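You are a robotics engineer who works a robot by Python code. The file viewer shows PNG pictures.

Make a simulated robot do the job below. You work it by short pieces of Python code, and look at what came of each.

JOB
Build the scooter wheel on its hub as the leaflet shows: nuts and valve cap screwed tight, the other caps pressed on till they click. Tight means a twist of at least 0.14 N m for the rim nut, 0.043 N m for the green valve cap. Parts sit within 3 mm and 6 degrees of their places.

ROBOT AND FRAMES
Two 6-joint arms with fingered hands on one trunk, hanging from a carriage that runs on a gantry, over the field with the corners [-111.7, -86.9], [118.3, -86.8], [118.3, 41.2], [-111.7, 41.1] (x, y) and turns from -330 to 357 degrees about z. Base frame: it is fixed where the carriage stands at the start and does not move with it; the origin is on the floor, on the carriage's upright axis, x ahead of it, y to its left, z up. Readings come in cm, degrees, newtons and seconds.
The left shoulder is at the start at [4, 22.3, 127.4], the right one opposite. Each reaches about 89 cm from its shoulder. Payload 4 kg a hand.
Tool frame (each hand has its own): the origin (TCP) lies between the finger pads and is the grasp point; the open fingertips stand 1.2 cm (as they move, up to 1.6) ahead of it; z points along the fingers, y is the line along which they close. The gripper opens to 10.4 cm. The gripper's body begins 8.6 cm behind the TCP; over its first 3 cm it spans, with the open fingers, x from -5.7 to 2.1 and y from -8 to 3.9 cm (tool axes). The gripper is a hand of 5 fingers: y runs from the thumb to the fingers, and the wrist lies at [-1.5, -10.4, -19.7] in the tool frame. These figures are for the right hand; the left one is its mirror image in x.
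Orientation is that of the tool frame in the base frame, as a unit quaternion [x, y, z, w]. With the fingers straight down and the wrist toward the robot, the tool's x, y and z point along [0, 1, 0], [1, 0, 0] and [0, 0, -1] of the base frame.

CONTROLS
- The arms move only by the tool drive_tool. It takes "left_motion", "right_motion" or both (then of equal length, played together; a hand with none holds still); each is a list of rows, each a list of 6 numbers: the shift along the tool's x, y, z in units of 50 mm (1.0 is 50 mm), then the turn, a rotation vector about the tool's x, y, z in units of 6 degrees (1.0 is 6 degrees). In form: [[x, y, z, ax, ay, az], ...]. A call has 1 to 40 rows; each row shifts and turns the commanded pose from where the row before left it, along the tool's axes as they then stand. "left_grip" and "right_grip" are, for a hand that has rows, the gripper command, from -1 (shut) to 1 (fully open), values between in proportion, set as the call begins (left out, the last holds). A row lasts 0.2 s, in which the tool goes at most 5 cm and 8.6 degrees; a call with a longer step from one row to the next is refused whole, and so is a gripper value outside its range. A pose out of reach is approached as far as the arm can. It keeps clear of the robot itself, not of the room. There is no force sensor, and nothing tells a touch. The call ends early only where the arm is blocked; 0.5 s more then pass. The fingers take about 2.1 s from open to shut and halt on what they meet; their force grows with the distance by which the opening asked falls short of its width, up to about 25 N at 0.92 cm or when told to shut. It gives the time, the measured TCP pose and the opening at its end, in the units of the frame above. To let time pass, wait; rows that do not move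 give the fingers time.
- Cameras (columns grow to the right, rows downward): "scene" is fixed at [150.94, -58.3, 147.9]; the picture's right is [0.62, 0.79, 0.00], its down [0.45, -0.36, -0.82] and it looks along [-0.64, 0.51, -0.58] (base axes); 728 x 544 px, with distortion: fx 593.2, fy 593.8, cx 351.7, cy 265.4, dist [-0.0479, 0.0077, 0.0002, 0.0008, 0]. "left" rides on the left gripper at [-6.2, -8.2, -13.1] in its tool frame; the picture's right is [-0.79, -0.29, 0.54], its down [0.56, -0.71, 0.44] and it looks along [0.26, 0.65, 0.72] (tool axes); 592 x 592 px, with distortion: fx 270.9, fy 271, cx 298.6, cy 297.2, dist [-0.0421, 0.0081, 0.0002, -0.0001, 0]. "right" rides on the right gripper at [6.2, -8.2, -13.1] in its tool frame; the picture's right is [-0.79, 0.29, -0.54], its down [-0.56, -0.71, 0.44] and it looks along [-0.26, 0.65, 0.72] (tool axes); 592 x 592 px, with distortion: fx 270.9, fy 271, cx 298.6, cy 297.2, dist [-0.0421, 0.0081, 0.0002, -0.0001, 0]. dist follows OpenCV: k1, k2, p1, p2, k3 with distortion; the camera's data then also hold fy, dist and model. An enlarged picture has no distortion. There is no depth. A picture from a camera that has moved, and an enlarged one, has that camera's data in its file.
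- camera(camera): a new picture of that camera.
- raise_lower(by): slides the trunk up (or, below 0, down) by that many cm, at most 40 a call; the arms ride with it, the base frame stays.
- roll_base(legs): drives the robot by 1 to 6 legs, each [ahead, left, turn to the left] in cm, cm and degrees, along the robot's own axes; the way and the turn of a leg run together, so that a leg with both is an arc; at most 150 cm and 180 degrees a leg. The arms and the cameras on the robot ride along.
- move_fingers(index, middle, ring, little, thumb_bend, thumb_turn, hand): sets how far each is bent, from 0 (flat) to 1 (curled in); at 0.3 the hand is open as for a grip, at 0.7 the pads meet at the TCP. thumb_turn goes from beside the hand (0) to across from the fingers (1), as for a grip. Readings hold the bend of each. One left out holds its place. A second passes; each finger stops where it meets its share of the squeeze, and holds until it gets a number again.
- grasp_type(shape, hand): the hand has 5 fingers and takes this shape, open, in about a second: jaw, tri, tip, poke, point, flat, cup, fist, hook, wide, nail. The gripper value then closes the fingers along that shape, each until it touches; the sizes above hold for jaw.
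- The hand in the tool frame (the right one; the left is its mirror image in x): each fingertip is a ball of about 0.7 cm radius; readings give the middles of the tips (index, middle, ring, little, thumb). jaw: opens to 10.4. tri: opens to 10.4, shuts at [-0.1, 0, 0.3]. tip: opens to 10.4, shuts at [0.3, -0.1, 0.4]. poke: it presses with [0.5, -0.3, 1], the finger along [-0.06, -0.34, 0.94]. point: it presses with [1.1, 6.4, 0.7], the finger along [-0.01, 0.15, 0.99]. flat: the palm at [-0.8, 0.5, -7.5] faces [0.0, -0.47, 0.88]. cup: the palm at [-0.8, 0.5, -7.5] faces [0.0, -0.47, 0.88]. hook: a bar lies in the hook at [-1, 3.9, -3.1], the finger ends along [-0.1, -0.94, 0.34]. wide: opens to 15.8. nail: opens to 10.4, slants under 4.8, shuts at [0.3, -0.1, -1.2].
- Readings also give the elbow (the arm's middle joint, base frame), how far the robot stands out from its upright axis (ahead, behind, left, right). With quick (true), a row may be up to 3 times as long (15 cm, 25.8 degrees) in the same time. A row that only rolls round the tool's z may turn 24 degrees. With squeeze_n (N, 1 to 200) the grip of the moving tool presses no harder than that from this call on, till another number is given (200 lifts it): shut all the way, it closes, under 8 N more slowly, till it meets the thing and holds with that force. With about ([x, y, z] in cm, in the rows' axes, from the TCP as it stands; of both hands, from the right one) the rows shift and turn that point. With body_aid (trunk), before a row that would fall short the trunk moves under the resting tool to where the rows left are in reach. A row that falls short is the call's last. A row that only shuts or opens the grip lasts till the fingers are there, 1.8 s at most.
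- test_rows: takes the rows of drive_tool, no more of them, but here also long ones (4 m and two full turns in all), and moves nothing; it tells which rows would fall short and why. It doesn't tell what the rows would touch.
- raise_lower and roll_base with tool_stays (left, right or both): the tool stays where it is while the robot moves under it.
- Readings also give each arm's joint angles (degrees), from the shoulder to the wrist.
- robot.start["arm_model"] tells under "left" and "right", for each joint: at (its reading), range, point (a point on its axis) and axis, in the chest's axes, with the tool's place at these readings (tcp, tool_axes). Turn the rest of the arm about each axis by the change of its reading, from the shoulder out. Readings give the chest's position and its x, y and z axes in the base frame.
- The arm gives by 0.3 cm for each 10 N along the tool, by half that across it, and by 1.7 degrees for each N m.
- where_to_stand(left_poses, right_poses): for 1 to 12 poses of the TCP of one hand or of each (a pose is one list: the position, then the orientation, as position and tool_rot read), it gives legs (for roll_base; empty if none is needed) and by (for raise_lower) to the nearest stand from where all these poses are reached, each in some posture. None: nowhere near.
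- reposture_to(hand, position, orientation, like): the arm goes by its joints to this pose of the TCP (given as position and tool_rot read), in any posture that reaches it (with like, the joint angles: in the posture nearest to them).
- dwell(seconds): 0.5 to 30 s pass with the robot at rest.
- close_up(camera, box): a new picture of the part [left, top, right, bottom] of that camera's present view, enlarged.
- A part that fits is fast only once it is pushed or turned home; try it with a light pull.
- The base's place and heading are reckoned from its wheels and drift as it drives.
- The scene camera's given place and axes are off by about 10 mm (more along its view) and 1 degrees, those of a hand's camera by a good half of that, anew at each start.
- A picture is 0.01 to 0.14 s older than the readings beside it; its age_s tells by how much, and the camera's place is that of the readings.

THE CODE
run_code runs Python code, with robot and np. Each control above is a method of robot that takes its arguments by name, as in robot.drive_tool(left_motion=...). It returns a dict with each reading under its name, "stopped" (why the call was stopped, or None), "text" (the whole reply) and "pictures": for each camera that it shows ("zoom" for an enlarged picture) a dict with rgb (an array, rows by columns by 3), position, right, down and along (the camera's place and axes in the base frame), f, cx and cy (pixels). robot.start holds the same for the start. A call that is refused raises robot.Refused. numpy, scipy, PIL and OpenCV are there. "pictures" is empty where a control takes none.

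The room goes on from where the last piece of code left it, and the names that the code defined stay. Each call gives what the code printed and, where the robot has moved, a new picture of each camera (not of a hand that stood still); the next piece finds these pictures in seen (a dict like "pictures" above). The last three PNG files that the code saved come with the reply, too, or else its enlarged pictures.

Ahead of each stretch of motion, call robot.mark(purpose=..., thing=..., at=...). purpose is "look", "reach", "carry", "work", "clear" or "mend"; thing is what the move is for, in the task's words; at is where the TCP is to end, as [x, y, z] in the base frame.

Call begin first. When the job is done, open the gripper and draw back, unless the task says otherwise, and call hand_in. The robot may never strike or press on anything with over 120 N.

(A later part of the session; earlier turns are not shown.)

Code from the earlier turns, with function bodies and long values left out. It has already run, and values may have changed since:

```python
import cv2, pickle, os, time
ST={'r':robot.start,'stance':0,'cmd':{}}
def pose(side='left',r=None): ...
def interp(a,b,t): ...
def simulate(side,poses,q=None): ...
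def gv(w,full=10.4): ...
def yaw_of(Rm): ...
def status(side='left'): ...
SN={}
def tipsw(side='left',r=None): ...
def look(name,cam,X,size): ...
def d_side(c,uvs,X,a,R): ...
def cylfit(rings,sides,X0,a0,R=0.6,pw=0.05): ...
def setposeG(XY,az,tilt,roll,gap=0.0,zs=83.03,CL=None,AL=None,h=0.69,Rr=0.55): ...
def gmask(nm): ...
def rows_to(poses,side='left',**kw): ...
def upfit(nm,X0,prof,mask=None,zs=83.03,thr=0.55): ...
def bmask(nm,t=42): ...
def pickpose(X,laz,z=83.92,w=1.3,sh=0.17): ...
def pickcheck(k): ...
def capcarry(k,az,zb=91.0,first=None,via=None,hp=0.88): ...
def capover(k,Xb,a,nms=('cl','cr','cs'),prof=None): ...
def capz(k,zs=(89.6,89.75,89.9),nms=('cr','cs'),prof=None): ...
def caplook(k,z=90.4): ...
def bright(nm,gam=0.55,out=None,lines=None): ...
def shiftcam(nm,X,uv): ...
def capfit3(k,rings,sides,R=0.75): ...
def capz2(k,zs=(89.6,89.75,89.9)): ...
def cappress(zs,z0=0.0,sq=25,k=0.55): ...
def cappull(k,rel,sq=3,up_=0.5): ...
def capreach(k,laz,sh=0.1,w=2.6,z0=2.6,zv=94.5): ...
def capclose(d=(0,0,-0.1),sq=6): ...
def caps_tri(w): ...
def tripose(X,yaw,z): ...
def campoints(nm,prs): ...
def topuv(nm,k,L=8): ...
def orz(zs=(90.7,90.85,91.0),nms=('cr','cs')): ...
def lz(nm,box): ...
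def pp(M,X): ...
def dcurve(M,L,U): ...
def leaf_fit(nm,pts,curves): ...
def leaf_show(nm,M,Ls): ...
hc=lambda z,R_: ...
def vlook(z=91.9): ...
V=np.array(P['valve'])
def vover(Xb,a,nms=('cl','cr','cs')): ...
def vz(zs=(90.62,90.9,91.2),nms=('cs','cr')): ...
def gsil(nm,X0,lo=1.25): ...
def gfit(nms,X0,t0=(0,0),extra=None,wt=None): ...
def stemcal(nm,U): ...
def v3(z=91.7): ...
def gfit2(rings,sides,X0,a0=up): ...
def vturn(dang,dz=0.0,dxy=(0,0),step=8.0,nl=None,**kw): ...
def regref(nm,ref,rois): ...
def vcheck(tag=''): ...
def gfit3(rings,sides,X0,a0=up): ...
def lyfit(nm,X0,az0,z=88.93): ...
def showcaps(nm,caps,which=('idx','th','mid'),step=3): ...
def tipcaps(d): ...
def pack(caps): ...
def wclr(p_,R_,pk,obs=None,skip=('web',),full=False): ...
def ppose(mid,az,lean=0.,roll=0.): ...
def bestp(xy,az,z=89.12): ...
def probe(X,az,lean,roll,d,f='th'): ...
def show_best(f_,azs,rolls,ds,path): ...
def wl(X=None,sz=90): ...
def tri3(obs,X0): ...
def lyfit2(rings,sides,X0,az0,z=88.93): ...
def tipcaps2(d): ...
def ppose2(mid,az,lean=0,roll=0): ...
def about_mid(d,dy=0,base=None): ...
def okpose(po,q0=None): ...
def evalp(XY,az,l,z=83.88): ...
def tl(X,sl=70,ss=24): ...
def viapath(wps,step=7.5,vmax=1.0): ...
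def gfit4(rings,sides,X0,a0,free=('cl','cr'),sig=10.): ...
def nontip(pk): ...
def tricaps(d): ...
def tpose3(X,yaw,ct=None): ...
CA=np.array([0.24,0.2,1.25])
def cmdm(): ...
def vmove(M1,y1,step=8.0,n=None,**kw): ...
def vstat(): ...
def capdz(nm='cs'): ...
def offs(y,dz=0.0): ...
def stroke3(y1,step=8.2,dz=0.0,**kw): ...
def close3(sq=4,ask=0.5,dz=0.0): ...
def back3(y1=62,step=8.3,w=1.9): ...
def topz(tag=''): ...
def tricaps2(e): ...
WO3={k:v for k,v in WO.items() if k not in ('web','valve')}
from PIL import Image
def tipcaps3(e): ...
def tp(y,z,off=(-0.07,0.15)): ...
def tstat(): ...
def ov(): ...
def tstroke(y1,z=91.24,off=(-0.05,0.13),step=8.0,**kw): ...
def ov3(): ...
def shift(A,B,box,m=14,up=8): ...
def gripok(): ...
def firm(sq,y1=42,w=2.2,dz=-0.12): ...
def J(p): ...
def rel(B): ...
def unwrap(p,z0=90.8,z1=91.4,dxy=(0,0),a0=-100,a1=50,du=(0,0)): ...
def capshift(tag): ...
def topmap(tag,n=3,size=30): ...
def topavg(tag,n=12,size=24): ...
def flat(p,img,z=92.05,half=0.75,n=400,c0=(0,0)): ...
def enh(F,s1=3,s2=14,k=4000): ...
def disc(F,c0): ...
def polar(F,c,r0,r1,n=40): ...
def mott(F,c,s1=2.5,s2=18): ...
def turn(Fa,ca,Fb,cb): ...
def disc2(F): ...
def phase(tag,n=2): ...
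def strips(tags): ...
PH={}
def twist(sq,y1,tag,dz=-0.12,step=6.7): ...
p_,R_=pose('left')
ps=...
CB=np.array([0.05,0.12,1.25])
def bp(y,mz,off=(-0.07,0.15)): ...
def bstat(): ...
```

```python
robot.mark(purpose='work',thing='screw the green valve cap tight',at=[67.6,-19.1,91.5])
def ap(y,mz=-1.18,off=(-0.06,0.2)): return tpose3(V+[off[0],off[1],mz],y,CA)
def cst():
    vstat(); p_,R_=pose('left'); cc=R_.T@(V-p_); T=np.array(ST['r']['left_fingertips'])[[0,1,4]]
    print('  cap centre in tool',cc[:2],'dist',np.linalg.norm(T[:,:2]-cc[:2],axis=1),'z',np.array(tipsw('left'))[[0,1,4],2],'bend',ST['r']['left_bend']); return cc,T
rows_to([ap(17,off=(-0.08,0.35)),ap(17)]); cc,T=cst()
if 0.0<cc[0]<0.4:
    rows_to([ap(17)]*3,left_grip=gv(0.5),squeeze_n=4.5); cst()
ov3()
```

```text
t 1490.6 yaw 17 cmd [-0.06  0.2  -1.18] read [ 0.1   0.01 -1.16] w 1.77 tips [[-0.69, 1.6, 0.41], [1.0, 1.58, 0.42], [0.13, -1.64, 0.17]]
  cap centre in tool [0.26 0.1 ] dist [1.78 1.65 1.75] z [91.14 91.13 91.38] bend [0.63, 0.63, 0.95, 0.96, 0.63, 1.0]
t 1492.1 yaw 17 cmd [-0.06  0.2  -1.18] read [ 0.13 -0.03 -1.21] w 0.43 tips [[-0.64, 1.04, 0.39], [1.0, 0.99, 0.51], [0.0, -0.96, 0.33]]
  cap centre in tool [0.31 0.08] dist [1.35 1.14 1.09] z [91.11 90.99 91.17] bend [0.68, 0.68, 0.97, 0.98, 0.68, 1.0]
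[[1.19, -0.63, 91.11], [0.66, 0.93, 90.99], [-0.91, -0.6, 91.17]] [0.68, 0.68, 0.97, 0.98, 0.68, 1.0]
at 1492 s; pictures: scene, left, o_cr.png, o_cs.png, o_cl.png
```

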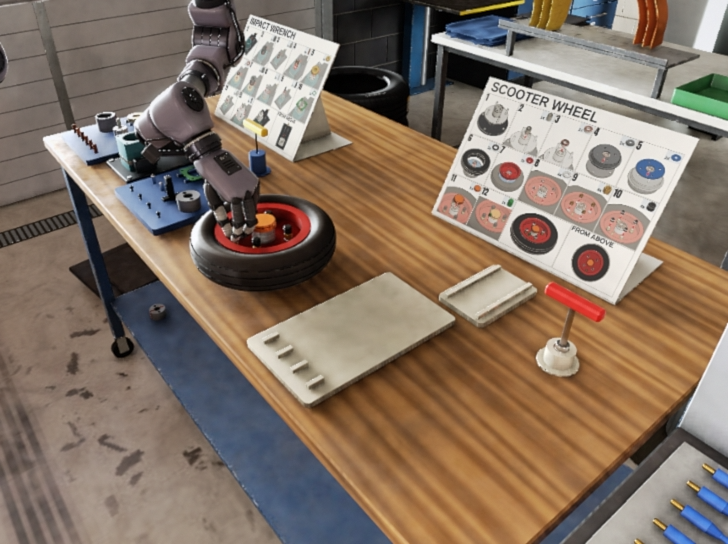

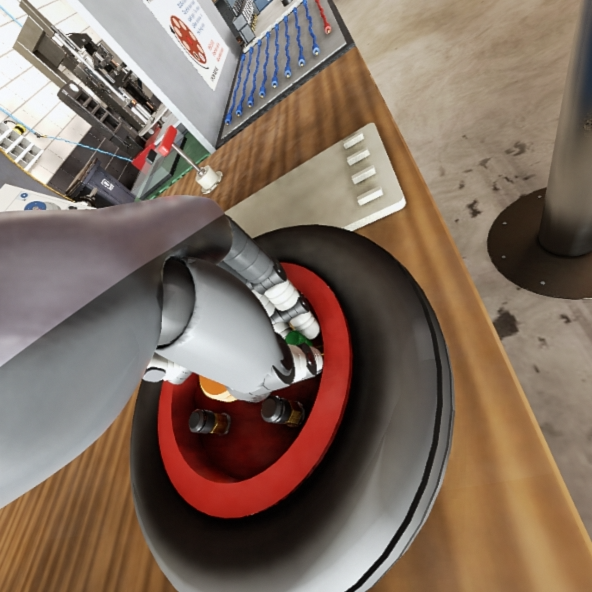

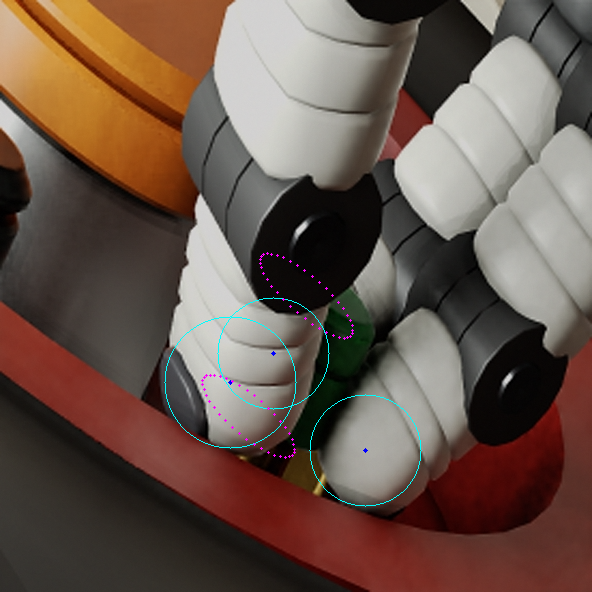

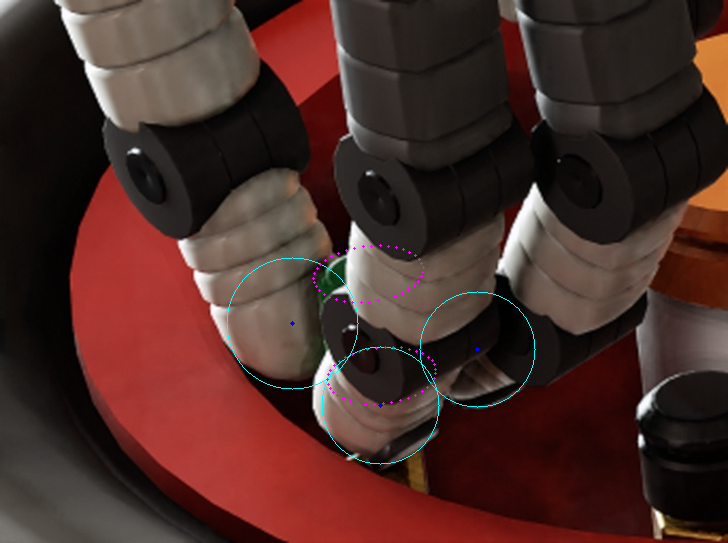

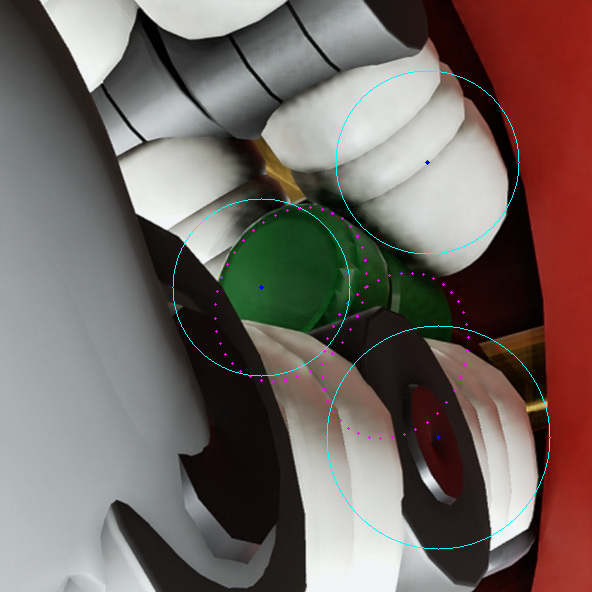

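```python
rows_to([ap(17,off=(-0.06,0.28))]*3,left_grip=gv(0.15),squeeze_n=9); cst()
ov3()
```

```text
t 1493.4 yaw 17 cmd [-0.06  0.28 -1.18] read [-0.69 -0.38 -0.84] w 0.35 tips [[-0.64, 0.42, 0.25], [0.95, -0.07, -0.06], [0.01, 0.12, -0.15]]
  cap centre in tool [0.4  0.96] dist [1.17 1.17 0.93] z [91.62 91.92 92.02] bend [0.71, 0.73, 1.0, 1.0, 0.73, 1.0]
[[-0.21, -1.15, 91.62], [-1.15, 0.23, 91.92], [-0.69, -0.61, 92.02]] [0.71, 0.73, 1.0, 1.0, 0.73, 1.0]
at 1494 s; pictures: scene, left, o_cr.png, o_cs.png, o_cl.png
```

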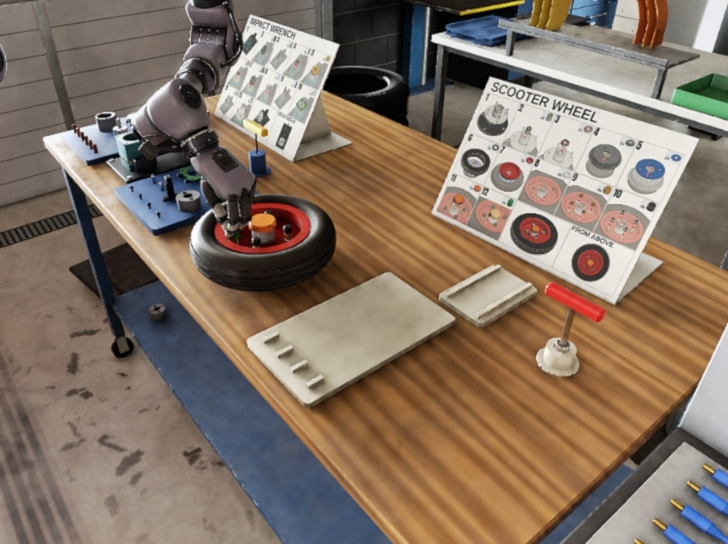

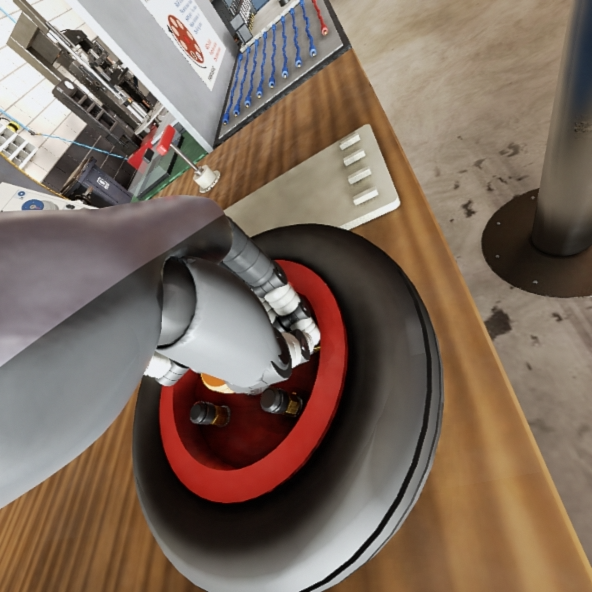

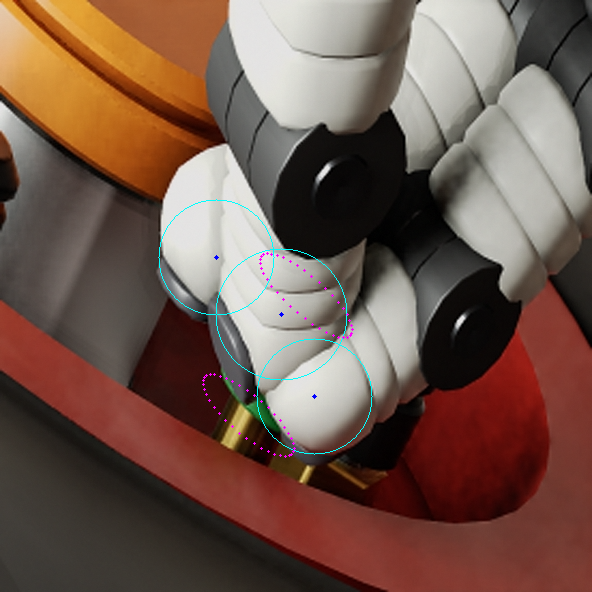

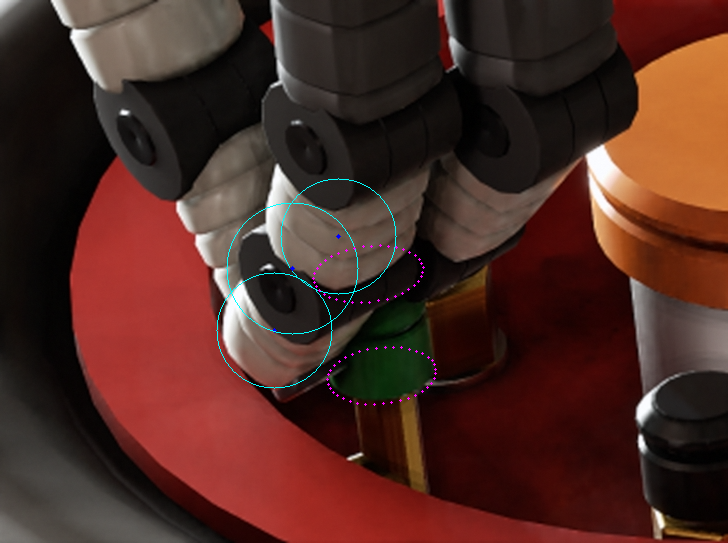

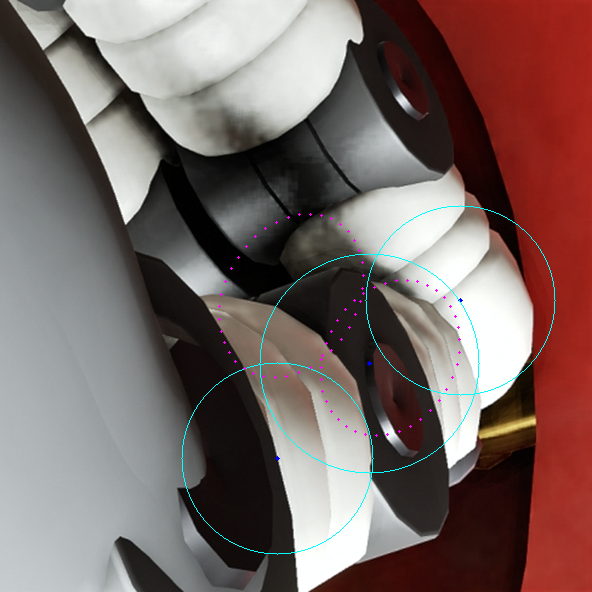

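```python
robot.mark(purpose='mend',thing='fingers slid past the green valve cap',at=[66.5,-19.4,94.6])
ps=[tpose3(V+d,y,CA) for d,y in (([-0.65,-0.1,-0.8],17),([-1.15,-0.3,-0.3],16),([-1.45,-0.35,0.4],15),([-1.45,-0.35,1.2],15),([-1.3,-0.3,1.9],17))]
rows_to(ps); cc,T=cst()
p_,R_=pose('left')
if (p_+R_@CA-V)[2]>1.5:
    robot.mark(purpose='reach',thing='green valve cap',at=[67.9,-19.2,93.2])
    c0=ST['cmd']['left']; g=tpose3(V+[-0.1,0.3,1.5],62,CA)
    rows_to([interp(c0,g,t) for t in (0.09,0.27,0.46,0.65,0.84,1.0)]+[tpose3(V+[-0.1,0.32,z],62,CA) for z in (1.0,0.5)],left_grip=gv(2.3),squeeze_n=20); cc,T=cst()
    assert np.linalg.norm(T[:,:2]-cc[:2],axis=1).min()>1.45
    rows_to([tpose3(V+[-0.1,0.3,z],62,CA) for z in (0.1,-0.35)]+[tpose3(offs(62,-0.02)+[0,0.1,0],62,CA)]); cst()
    phase('e'); capshift('preS'); strips(['c','d','e'])
```

```text
t 1495.0 yaw 17 cmd [-1.3 -0.3  1.9] read [-1.21 -0.73  1.94] w 0.15 tips [[-0.59, 0.5, 0.25], [1.02, 0.21, 0.14], [0.03, 0.17, -0.05]]
  cap centre in tool [0.58 1.58] dist [1.59 1.44 1.51] z [94.4  94.51 94.7 ] bend [0.71, 0.72, 1.0, 1.0, 0.73, 1.0]
t 1497.0 yaw 62 cmd [-0.1   0.32  0.5 ] read [ 0.06 -0.05  0.77] w 2.36 tips [[-0.71, 1.9, 0.43], [1.02, 1.73, 0.41], [0.04, -1.98, 0.34]]
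  cap centre in tool [0.32 0.22] dist [1.97 1.66 2.22] z [93.05 93.07 93.14] bend [0.61, 0.61, 0.95, 0.96, 0.61, 1.0]
t 1498.0 yaw 62 cmd [-0.1   0.27 -0.67] read [ 0.06 -0.05 -0.54] w 2.36 tips [[-0.71, 1.9, 0.43], [1.02, 1.73, 0.41], [0.04, -1.98, 0.34]]
  cap centre in tool [0.32 0.22] dist [1.97 1.67 2.21] z [91.74 91.76 91.83] bend [0.61, 0.62, 0.95, 0.96, 0.61, 1.0]
e (np.float64(212.0), np.float64(175.0), np.float64(121.0)) phase 15.9 amp 2.7
preS cap (np.float32(4.9), np.float32(16.06), 0.996) stem (np.float32(2.98), np.float32(0.87), 0.996)
at 1498 s; pictures: scene, left, cs.png, cr.png, strips.png
```

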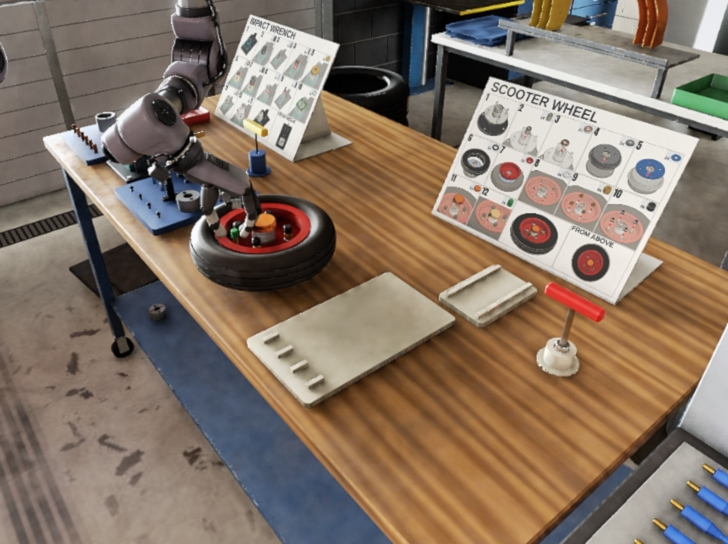

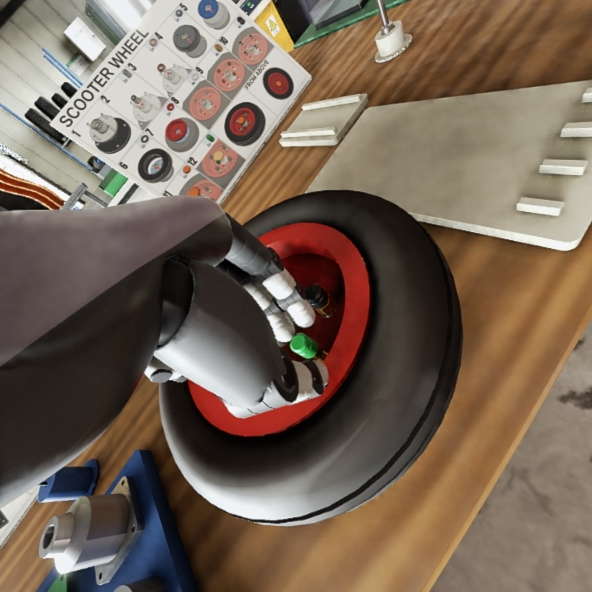

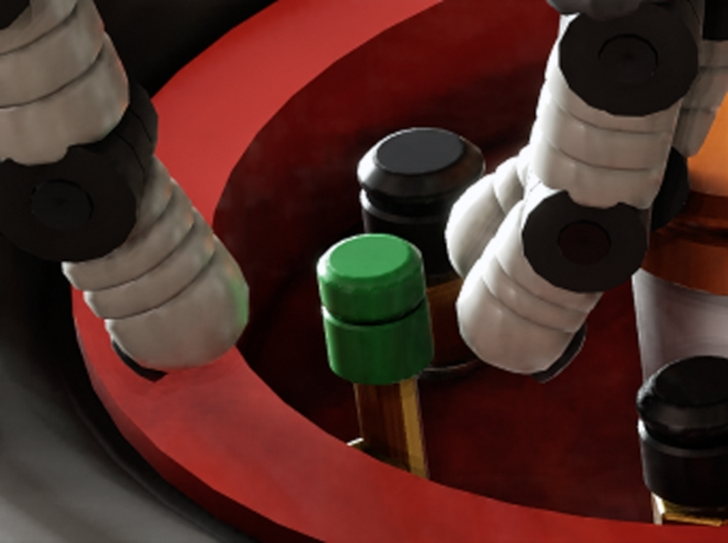

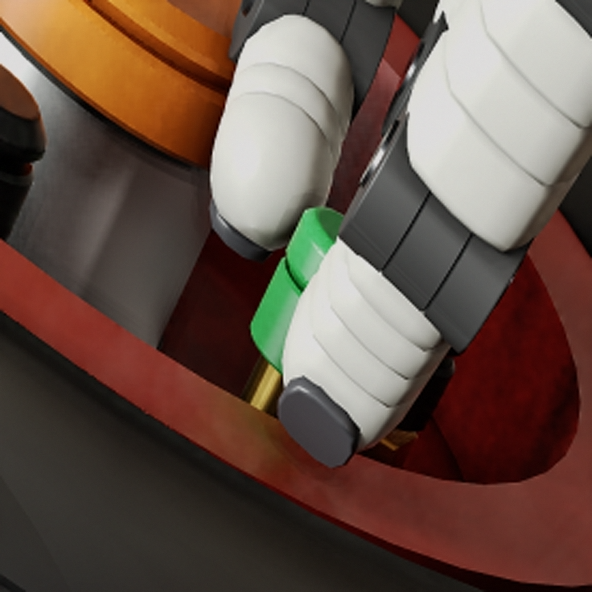

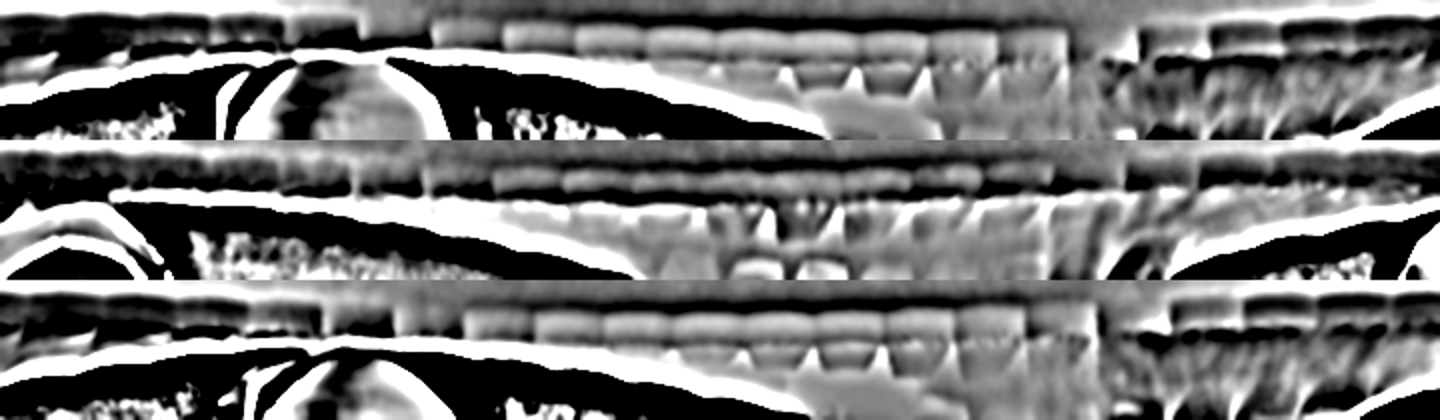

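```python
CA=np.array([0.19,0.2,1.25]); OY=[0.25,0.23,0.15,0.0]; OX=[-0.12,-0.05,-0.13,-0.24]
robot.mark(purpose='work',thing='screw the green valve cap tight',at=[67.6,-18.7,92.0])
close3(sq=4.5,ask=0.5,dz=-0.05); cc,T=cst()
assert gripok()
stroke3(-78,dz=-0.03); cc,T=cst()
assert min(T[0,1],T[1,1])>cc[1]+0.3
back3(62,w=2.1)
phase('f'); capshift('slow1'); strips(['e','f'])
```

```text
t 1499.9 yaw 62 cmd [-0.12  0.25 -0.7 ] read [ 0.04  0.04 -0.72] w 0.86 tips [[-0.63, 0.94, 0.38], [1.0, 0.9, 0.41], [-0.06, -1.07, 0.18]]
t 1499.9 yaw 62 cmd [-0.12  0.25 -0.7 ] read [ 0.04  0.04 -0.72] w 0.86 tips [[-0.63, 0.94, 0.38], [1.0, 0.9, 0.41], [-0.06, -1.07, 0.18]]
  cap centre in tool [0.2  0.14] dist [1.15 1.1  1.24] z [91.61 91.58 91.81] bend [0.68, 0.69, 0.99, 1.0, 0.66, 1.0]
t 1504.4 yaw -78 cmd [-0.15  0.13 -0.68] read [ 0.07 -0.11 -0.62] w 0.65 tips [[-0.61, 0.91, 0.43], [1.0, 0.9, 0.41], [-0.05, -0.99, 0.25]]
t 1504.4 yaw -78 cmd [-0.15  0.13 -0.68] read [ 0.07 -0.11 -0.62] w 0.65 tips [[-0.61, 0.91, 0.43], [1.0, 0.9, 0.41], [-0.05, -0.99, 0.25]]
  cap centre in tool [0.15 0.08] dist [1.12 1.18 1.09] z [91.66 91.68 91.84] bend [0.68, 0.68, 1.0, 1.0, 0.67, 1.0]
t 1509.9 yaw 62 cmd [-0.12  0.25 -0.65] read [ 0.04 -0.   -0.51] w 2.01 tips [[-0.71, 1.78, 0.36], [0.97, 1.68, 0.43], [0.04, -1.92, 0.31]]
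f (np.float64(214.0), np.float64(182.0), np.float64(121.0)) phase 9.5 amp 4.0
slow1 cap (np.float32(4.97), np.float32(18.11), 0.996) stem (np.float32(2.68), np.float32(0.71), 0.992)
at 1510 s; pictures: scene, left, cs.png, cr.png, strips.png
```

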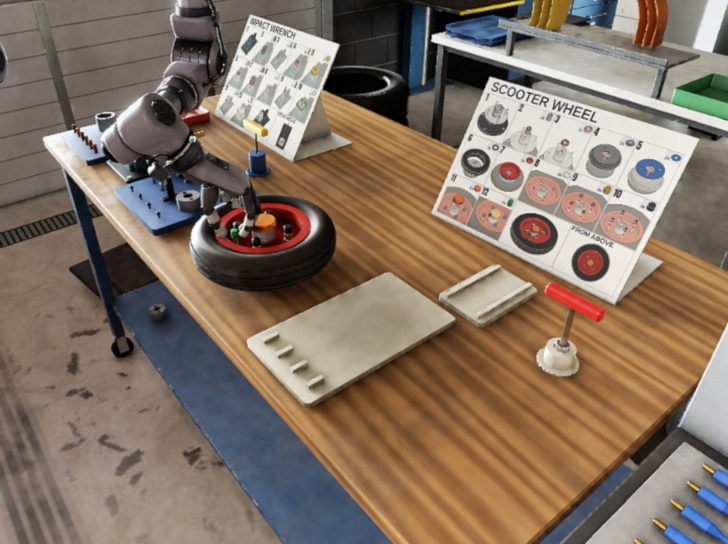

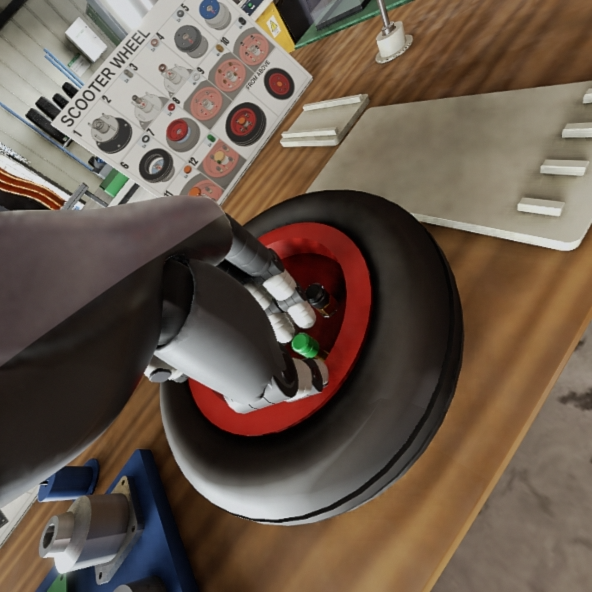

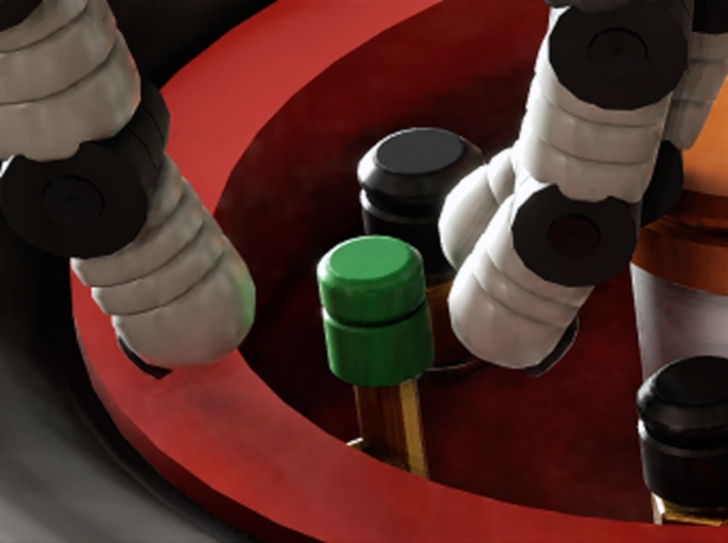

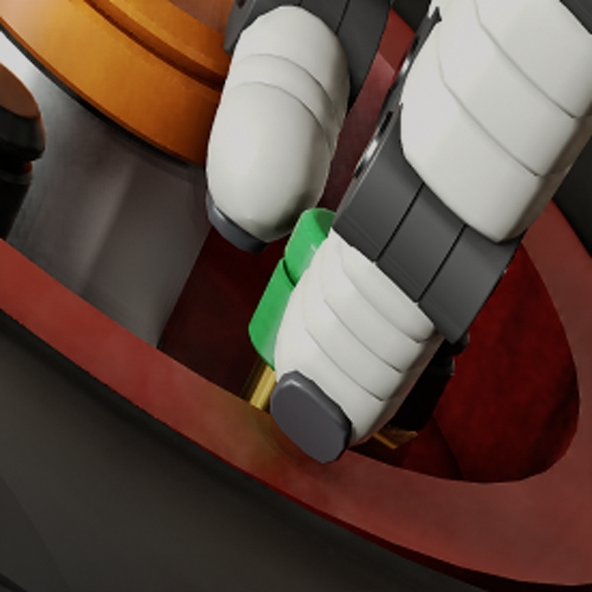

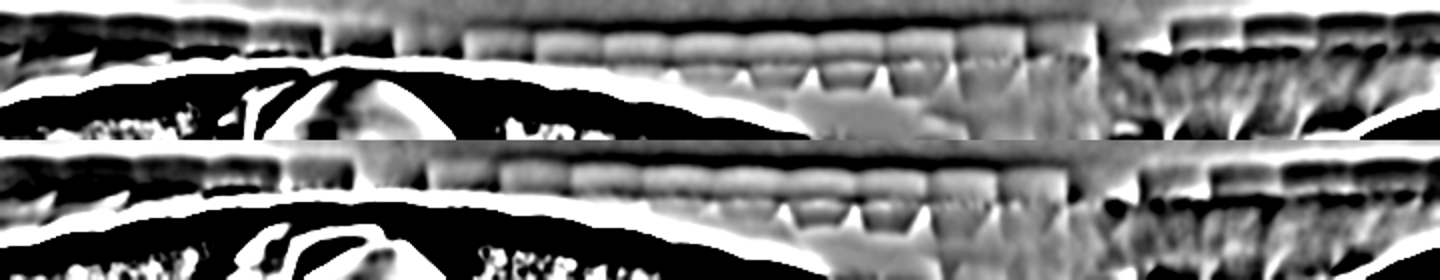

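```python
def phase2(tag):
    p=topavg(tag,n=1,size=24); rgb=flat(p,p['avg']); F=np.clip(rgb[:,:,1],1,None); M=((rgb[:,:,1]>1.35*rgb[:,:,0])&(rgb[:,:,1]>1.2*rgb[:,:,2])).astype(np.uint8); Me=cv2.erode(M,np.ones((9,9),np.uint8)).astype(np.float32)
    Lg=cv2.GaussianBlur(np.log(F+5),(0,0),1.5); Gm=np.minimum(np.hypot(cv2.Sobel(Lg,cv2.CV_32F,1,0),cv2.Sobel(Lg,cv2.CV_32F,0,1)),0.08)*Me; A=np.linspace(0,2*np.pi,180,endpoint=False); best=(-1e9,)
    for cx in range(150,251):
        for cy in range(150,251):
            f=lambda r:Gm[(cy-r*np.sin(A)).round().astype(int),(cx+r*np.cos(A)).round().astype(int)].sum()
            s=f(117)-f(108)-0.5*f(98)
            if s>best[0]: best=(s,cx,cy)
    c=(float(best[1]),float(best[2]),119.0); PH[tag]=(F,c,None); print(tag,c); return F,c
def tstep(dy,rows,quick=False,dz=-0.03,**kw):
    M0,y0=cmdm(); ps=[tpose3(offs(y,dz),y,CA) for y in np.linspace(y0,y0-dy,rows+1)[1:]]
    s=simulate('left',ps); assert s['ok'],s
    if quick: kw['quick']=True
    rows_to(ps,**kw); return cst()
close3(sq=4.5,ask=0.5,dz=-0.08); assert gripok()
phase2('g')
tstep(15,2,dz=-0.06); phase2('h')
strips(['f','g','h'])
```

```text
t 1511.6 yaw 62 cmd [-0.12  0.25 -0.73] read [ 0.06 -0.14 -0.69] w 0.78 tips [[-0.59, 1.19, 0.34], [1.03, 1.0, 0.25], [0.05, -0.99, 0.24]]
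g (197.0, 220.0, 119.0)
t 1512.5 yaw 47 cmd [-0.1   0.25 -0.71] read [ 0.08 -0.17 -0.65] w 0.67 tips [[-0.59, 1.19, 0.34], [1.03, 1.0, 0.25], [-0.06, -1.06, 0.34]]
  cap centre in tool [0.36 0.27] dist [1.32 0.99 1.4 ] z [91.72 91.82 91.72] bend [0.67, 0.69, 1.0, 1.0, 0.68, 1.0]
h (228.0, 193.0, 119.0)
at 1512 s; pictures: scene, left, t_g.png, t_h.png, strips.png
```

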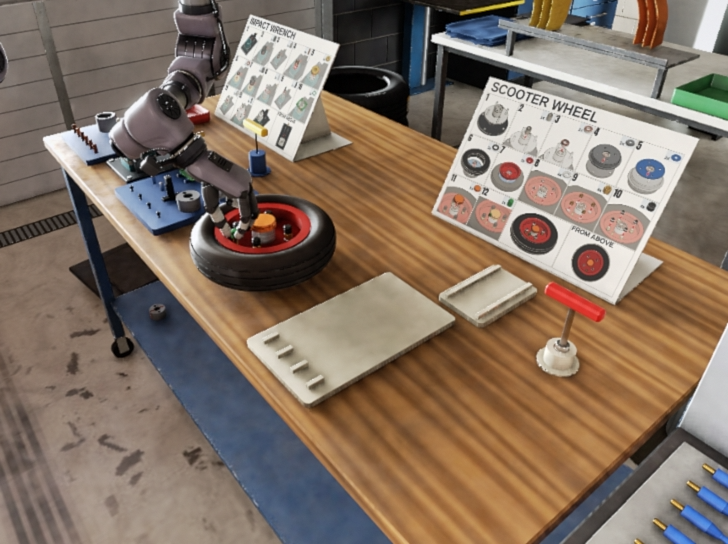

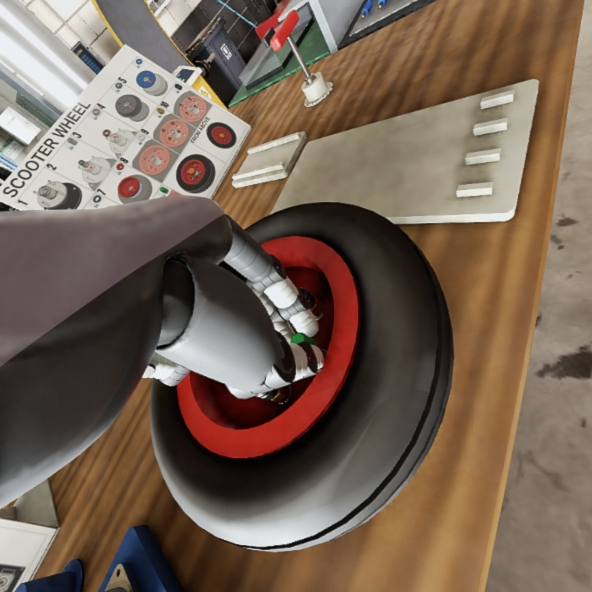

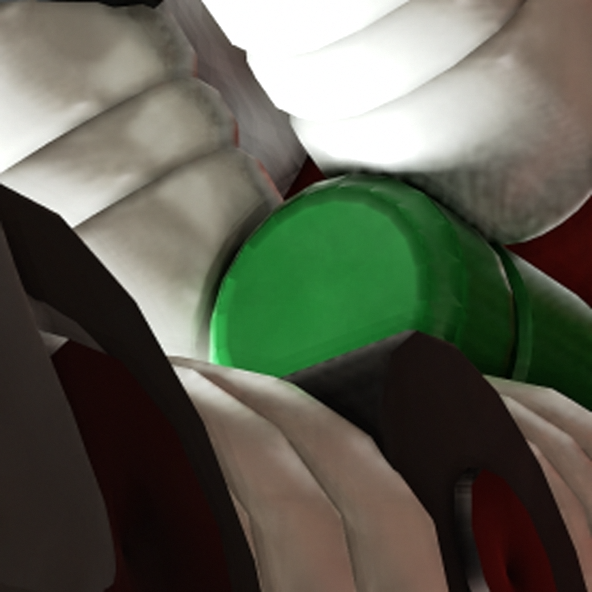

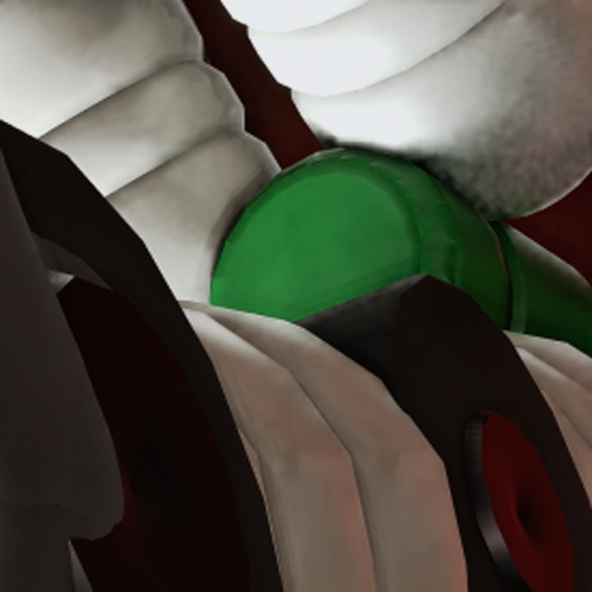

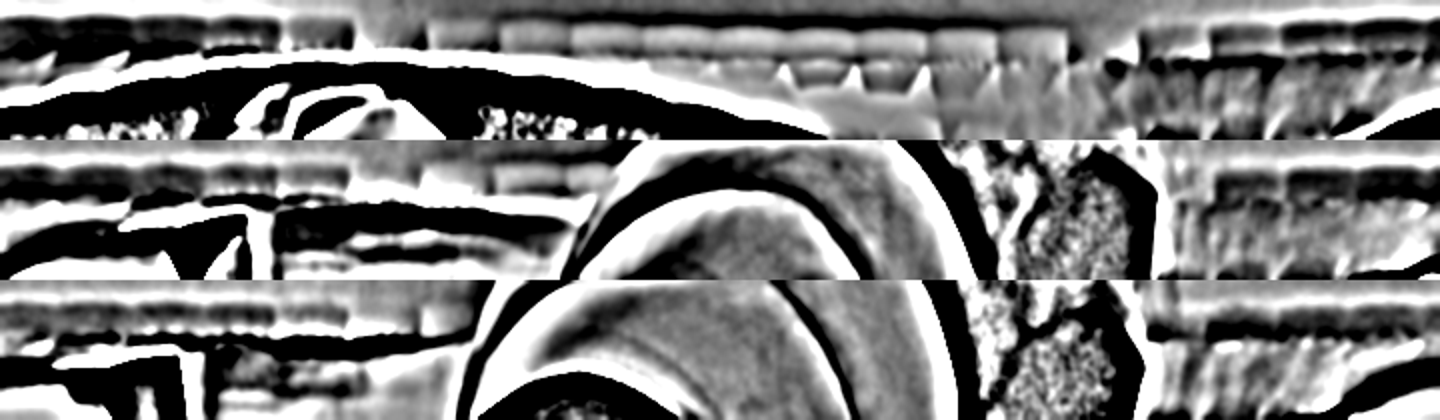

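```python
cc,T=tstep(48,2,quick=True,dz=-0.04); phase2('i')
strips(['f','g','h','i'])
```

```text
t 1513.5 yaw -1 cmd [-0.05  0.23 -0.69] read [ 0.01  0.13 -0.61] w 0.62 tips [[-0.59, 1.19, 0.34], [0.99, 0.97, 0.25], [-0.06, -0.87, 0.31]]
  cap centre in tool [0.06 0.19] dist [1.19 1.21 1.07] z [91.76 91.85 91.79] bend [0.67, 0.7, 1.0, 1.0, 0.68, 1.0]
i (247.0, 165.0, 119.0)
at 1513 s; pictures: scene, left, t_i.png, strips.png
```

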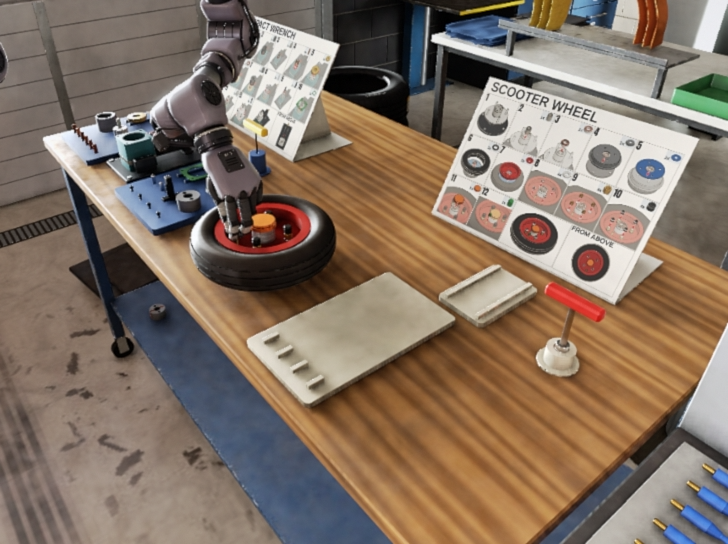

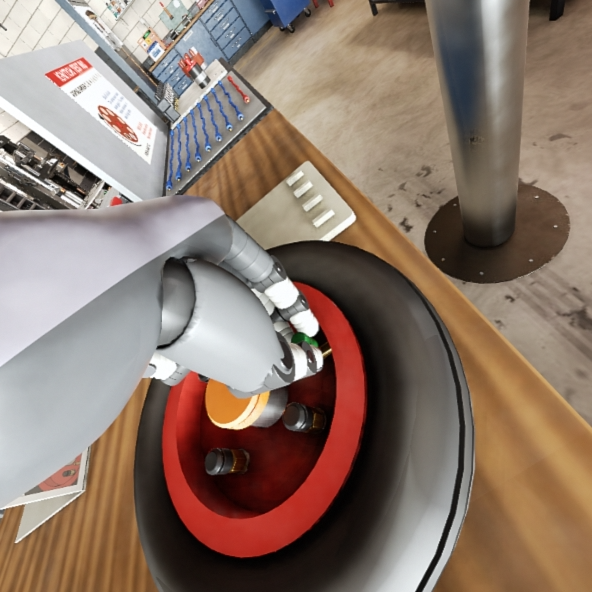

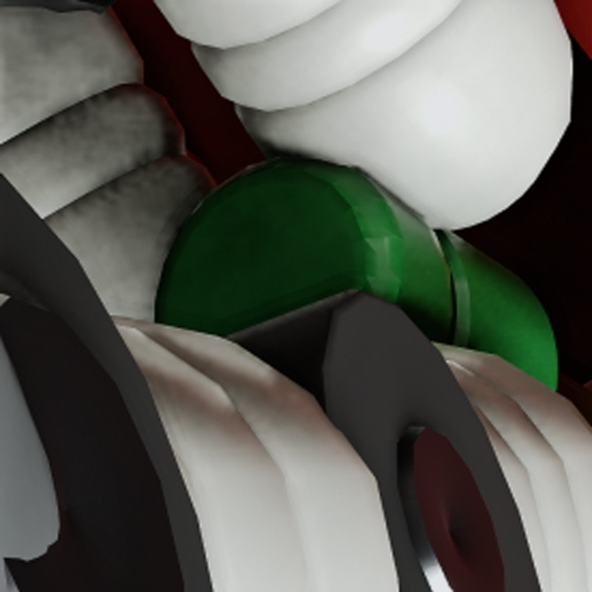

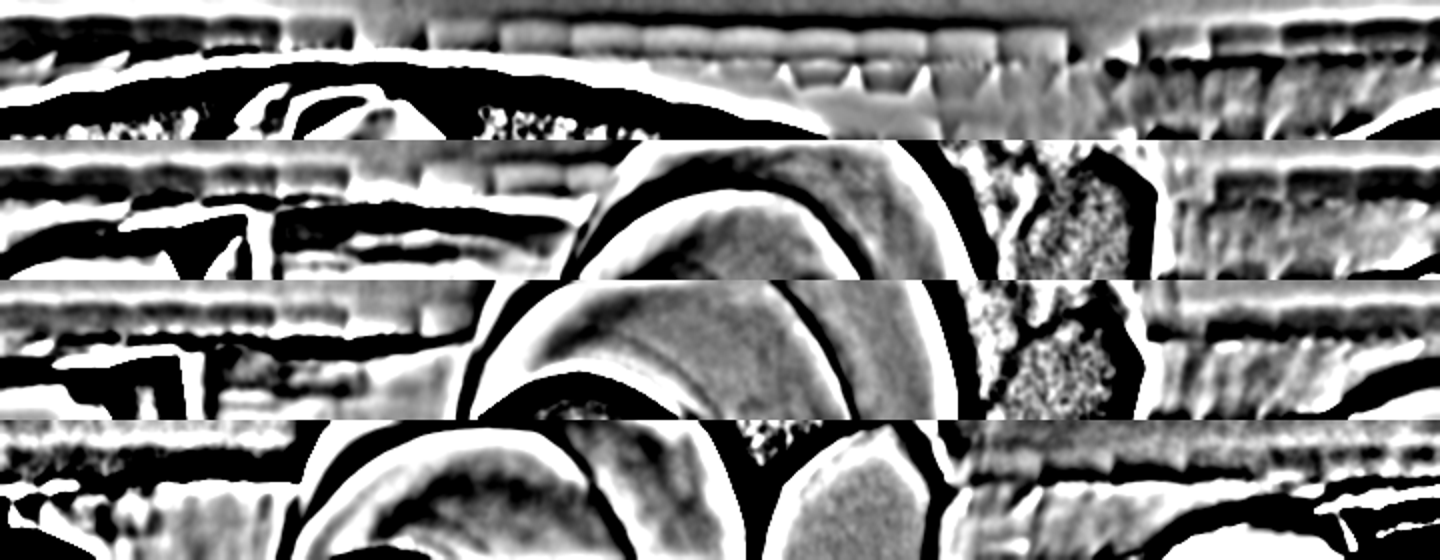

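```python
def showflat(tags):
    ims=[]
    for t in tags:
        p=SN['t_'+t]; F=flat(p,p['avg'][:,:,1],n=600); a=np.clip(np.log(np.clip(F,1,None)+5)*260-900,0,255).astype(np.uint8); b=enh(np.clip(F,1,None)+5,2,8,2000); ims.append(np.vstack([a,b]))
    Image.fromarray(np.hstack(ims)).save('top.png')
showflat(['h','i'])
```

```text
at 1513 s; pictures: top.png
```

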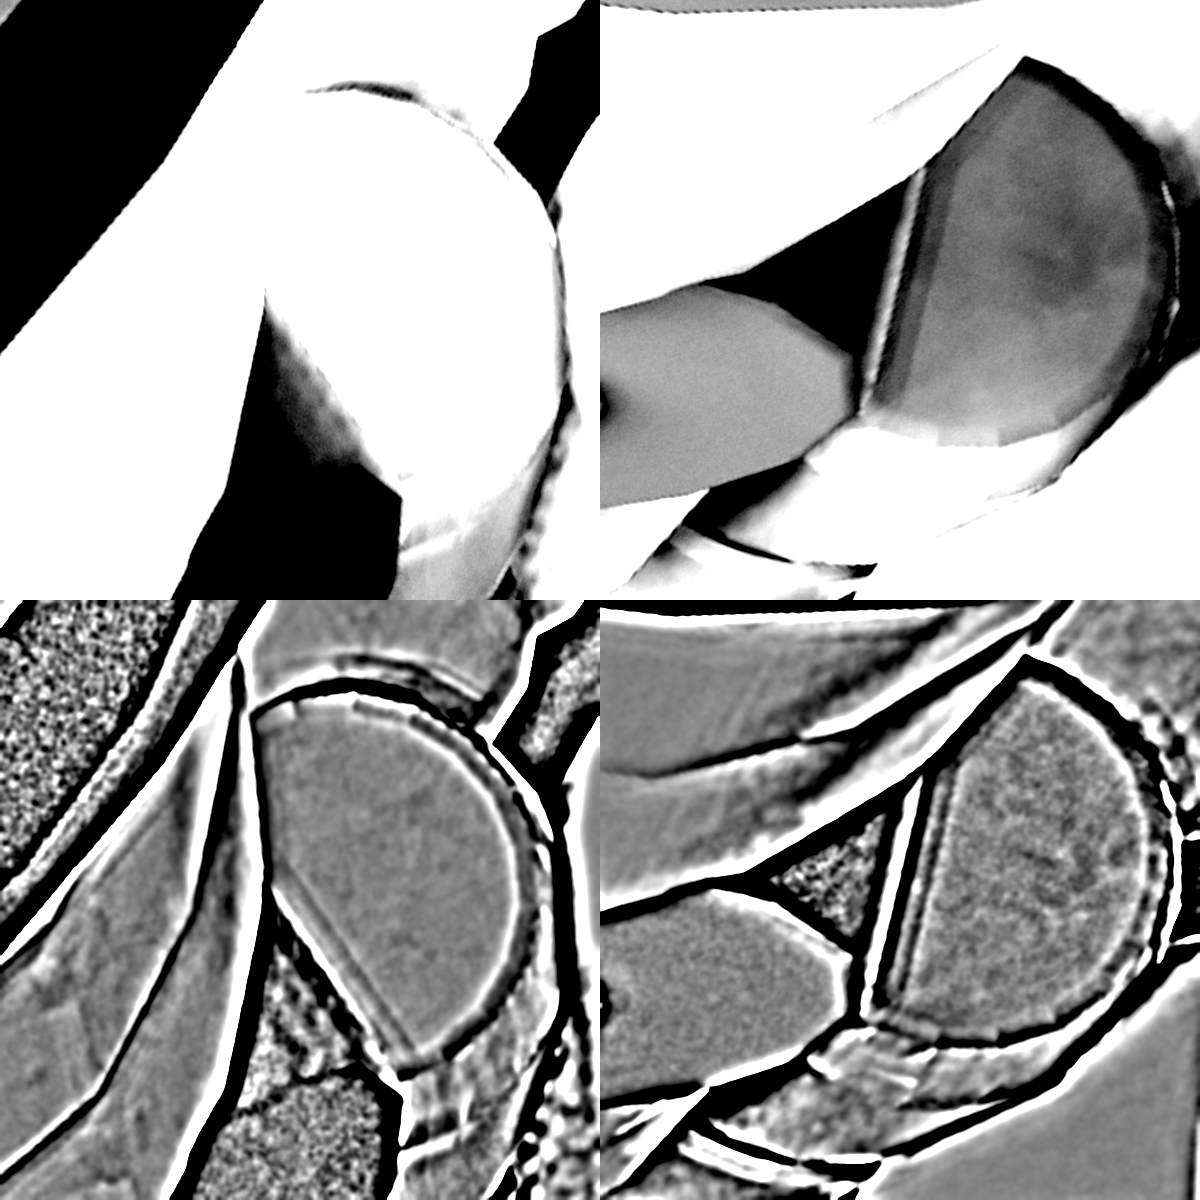

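```python
cc,T=tstep(74,3,quick=True,dz=-0.06); phase2('j')
assert min(T[0,1],T[1,1])>cc[1]+0.3
back3(62,w=2.1)
phase('k'); capshift('fast1'); showflat(['j']); strips(['f','i','j','k'])
```

```text
t 1514.6 yaw -75 cmd [-0.14  0.13 -0.71] read [-0.2  -0.25 -0.55] w 0.59 tips [[-0.58, 0.83, 0.28], [1.01, 1.0, 0.29], [-0.08, -0.89, 0.3]]
  cap centre in tool [0.45 0.01] dist [1.32 1.14 1.04] z [91.88 91.87 91.86] bend [0.7, 0.68, 1.0, 1.0, 0.69, 1.0]
j (173.0, 156.0, 119.0)
t 1520.2 yaw 62 cmd [-0.12  0.25 -0.65] read [ 0.03 -0.05 -0.58] w 1.98 tips [[-0.66, 1.64, 0.36], [1.04, 1.72, 0.49], [-0.05, -1.75, 0.27]]
k (np.float64(196.0), np.float64(203.0), np.float64(121.0)) phase 14.2 amp 5.5
fast1 cap (np.float32(4.96), np.float32(18.32), 0.995) stem (np.float32(2.58), np.float32(0.63), 0.991)
at 1520 s; pictures: scene, left, cr.png, top.png, strips.png
```

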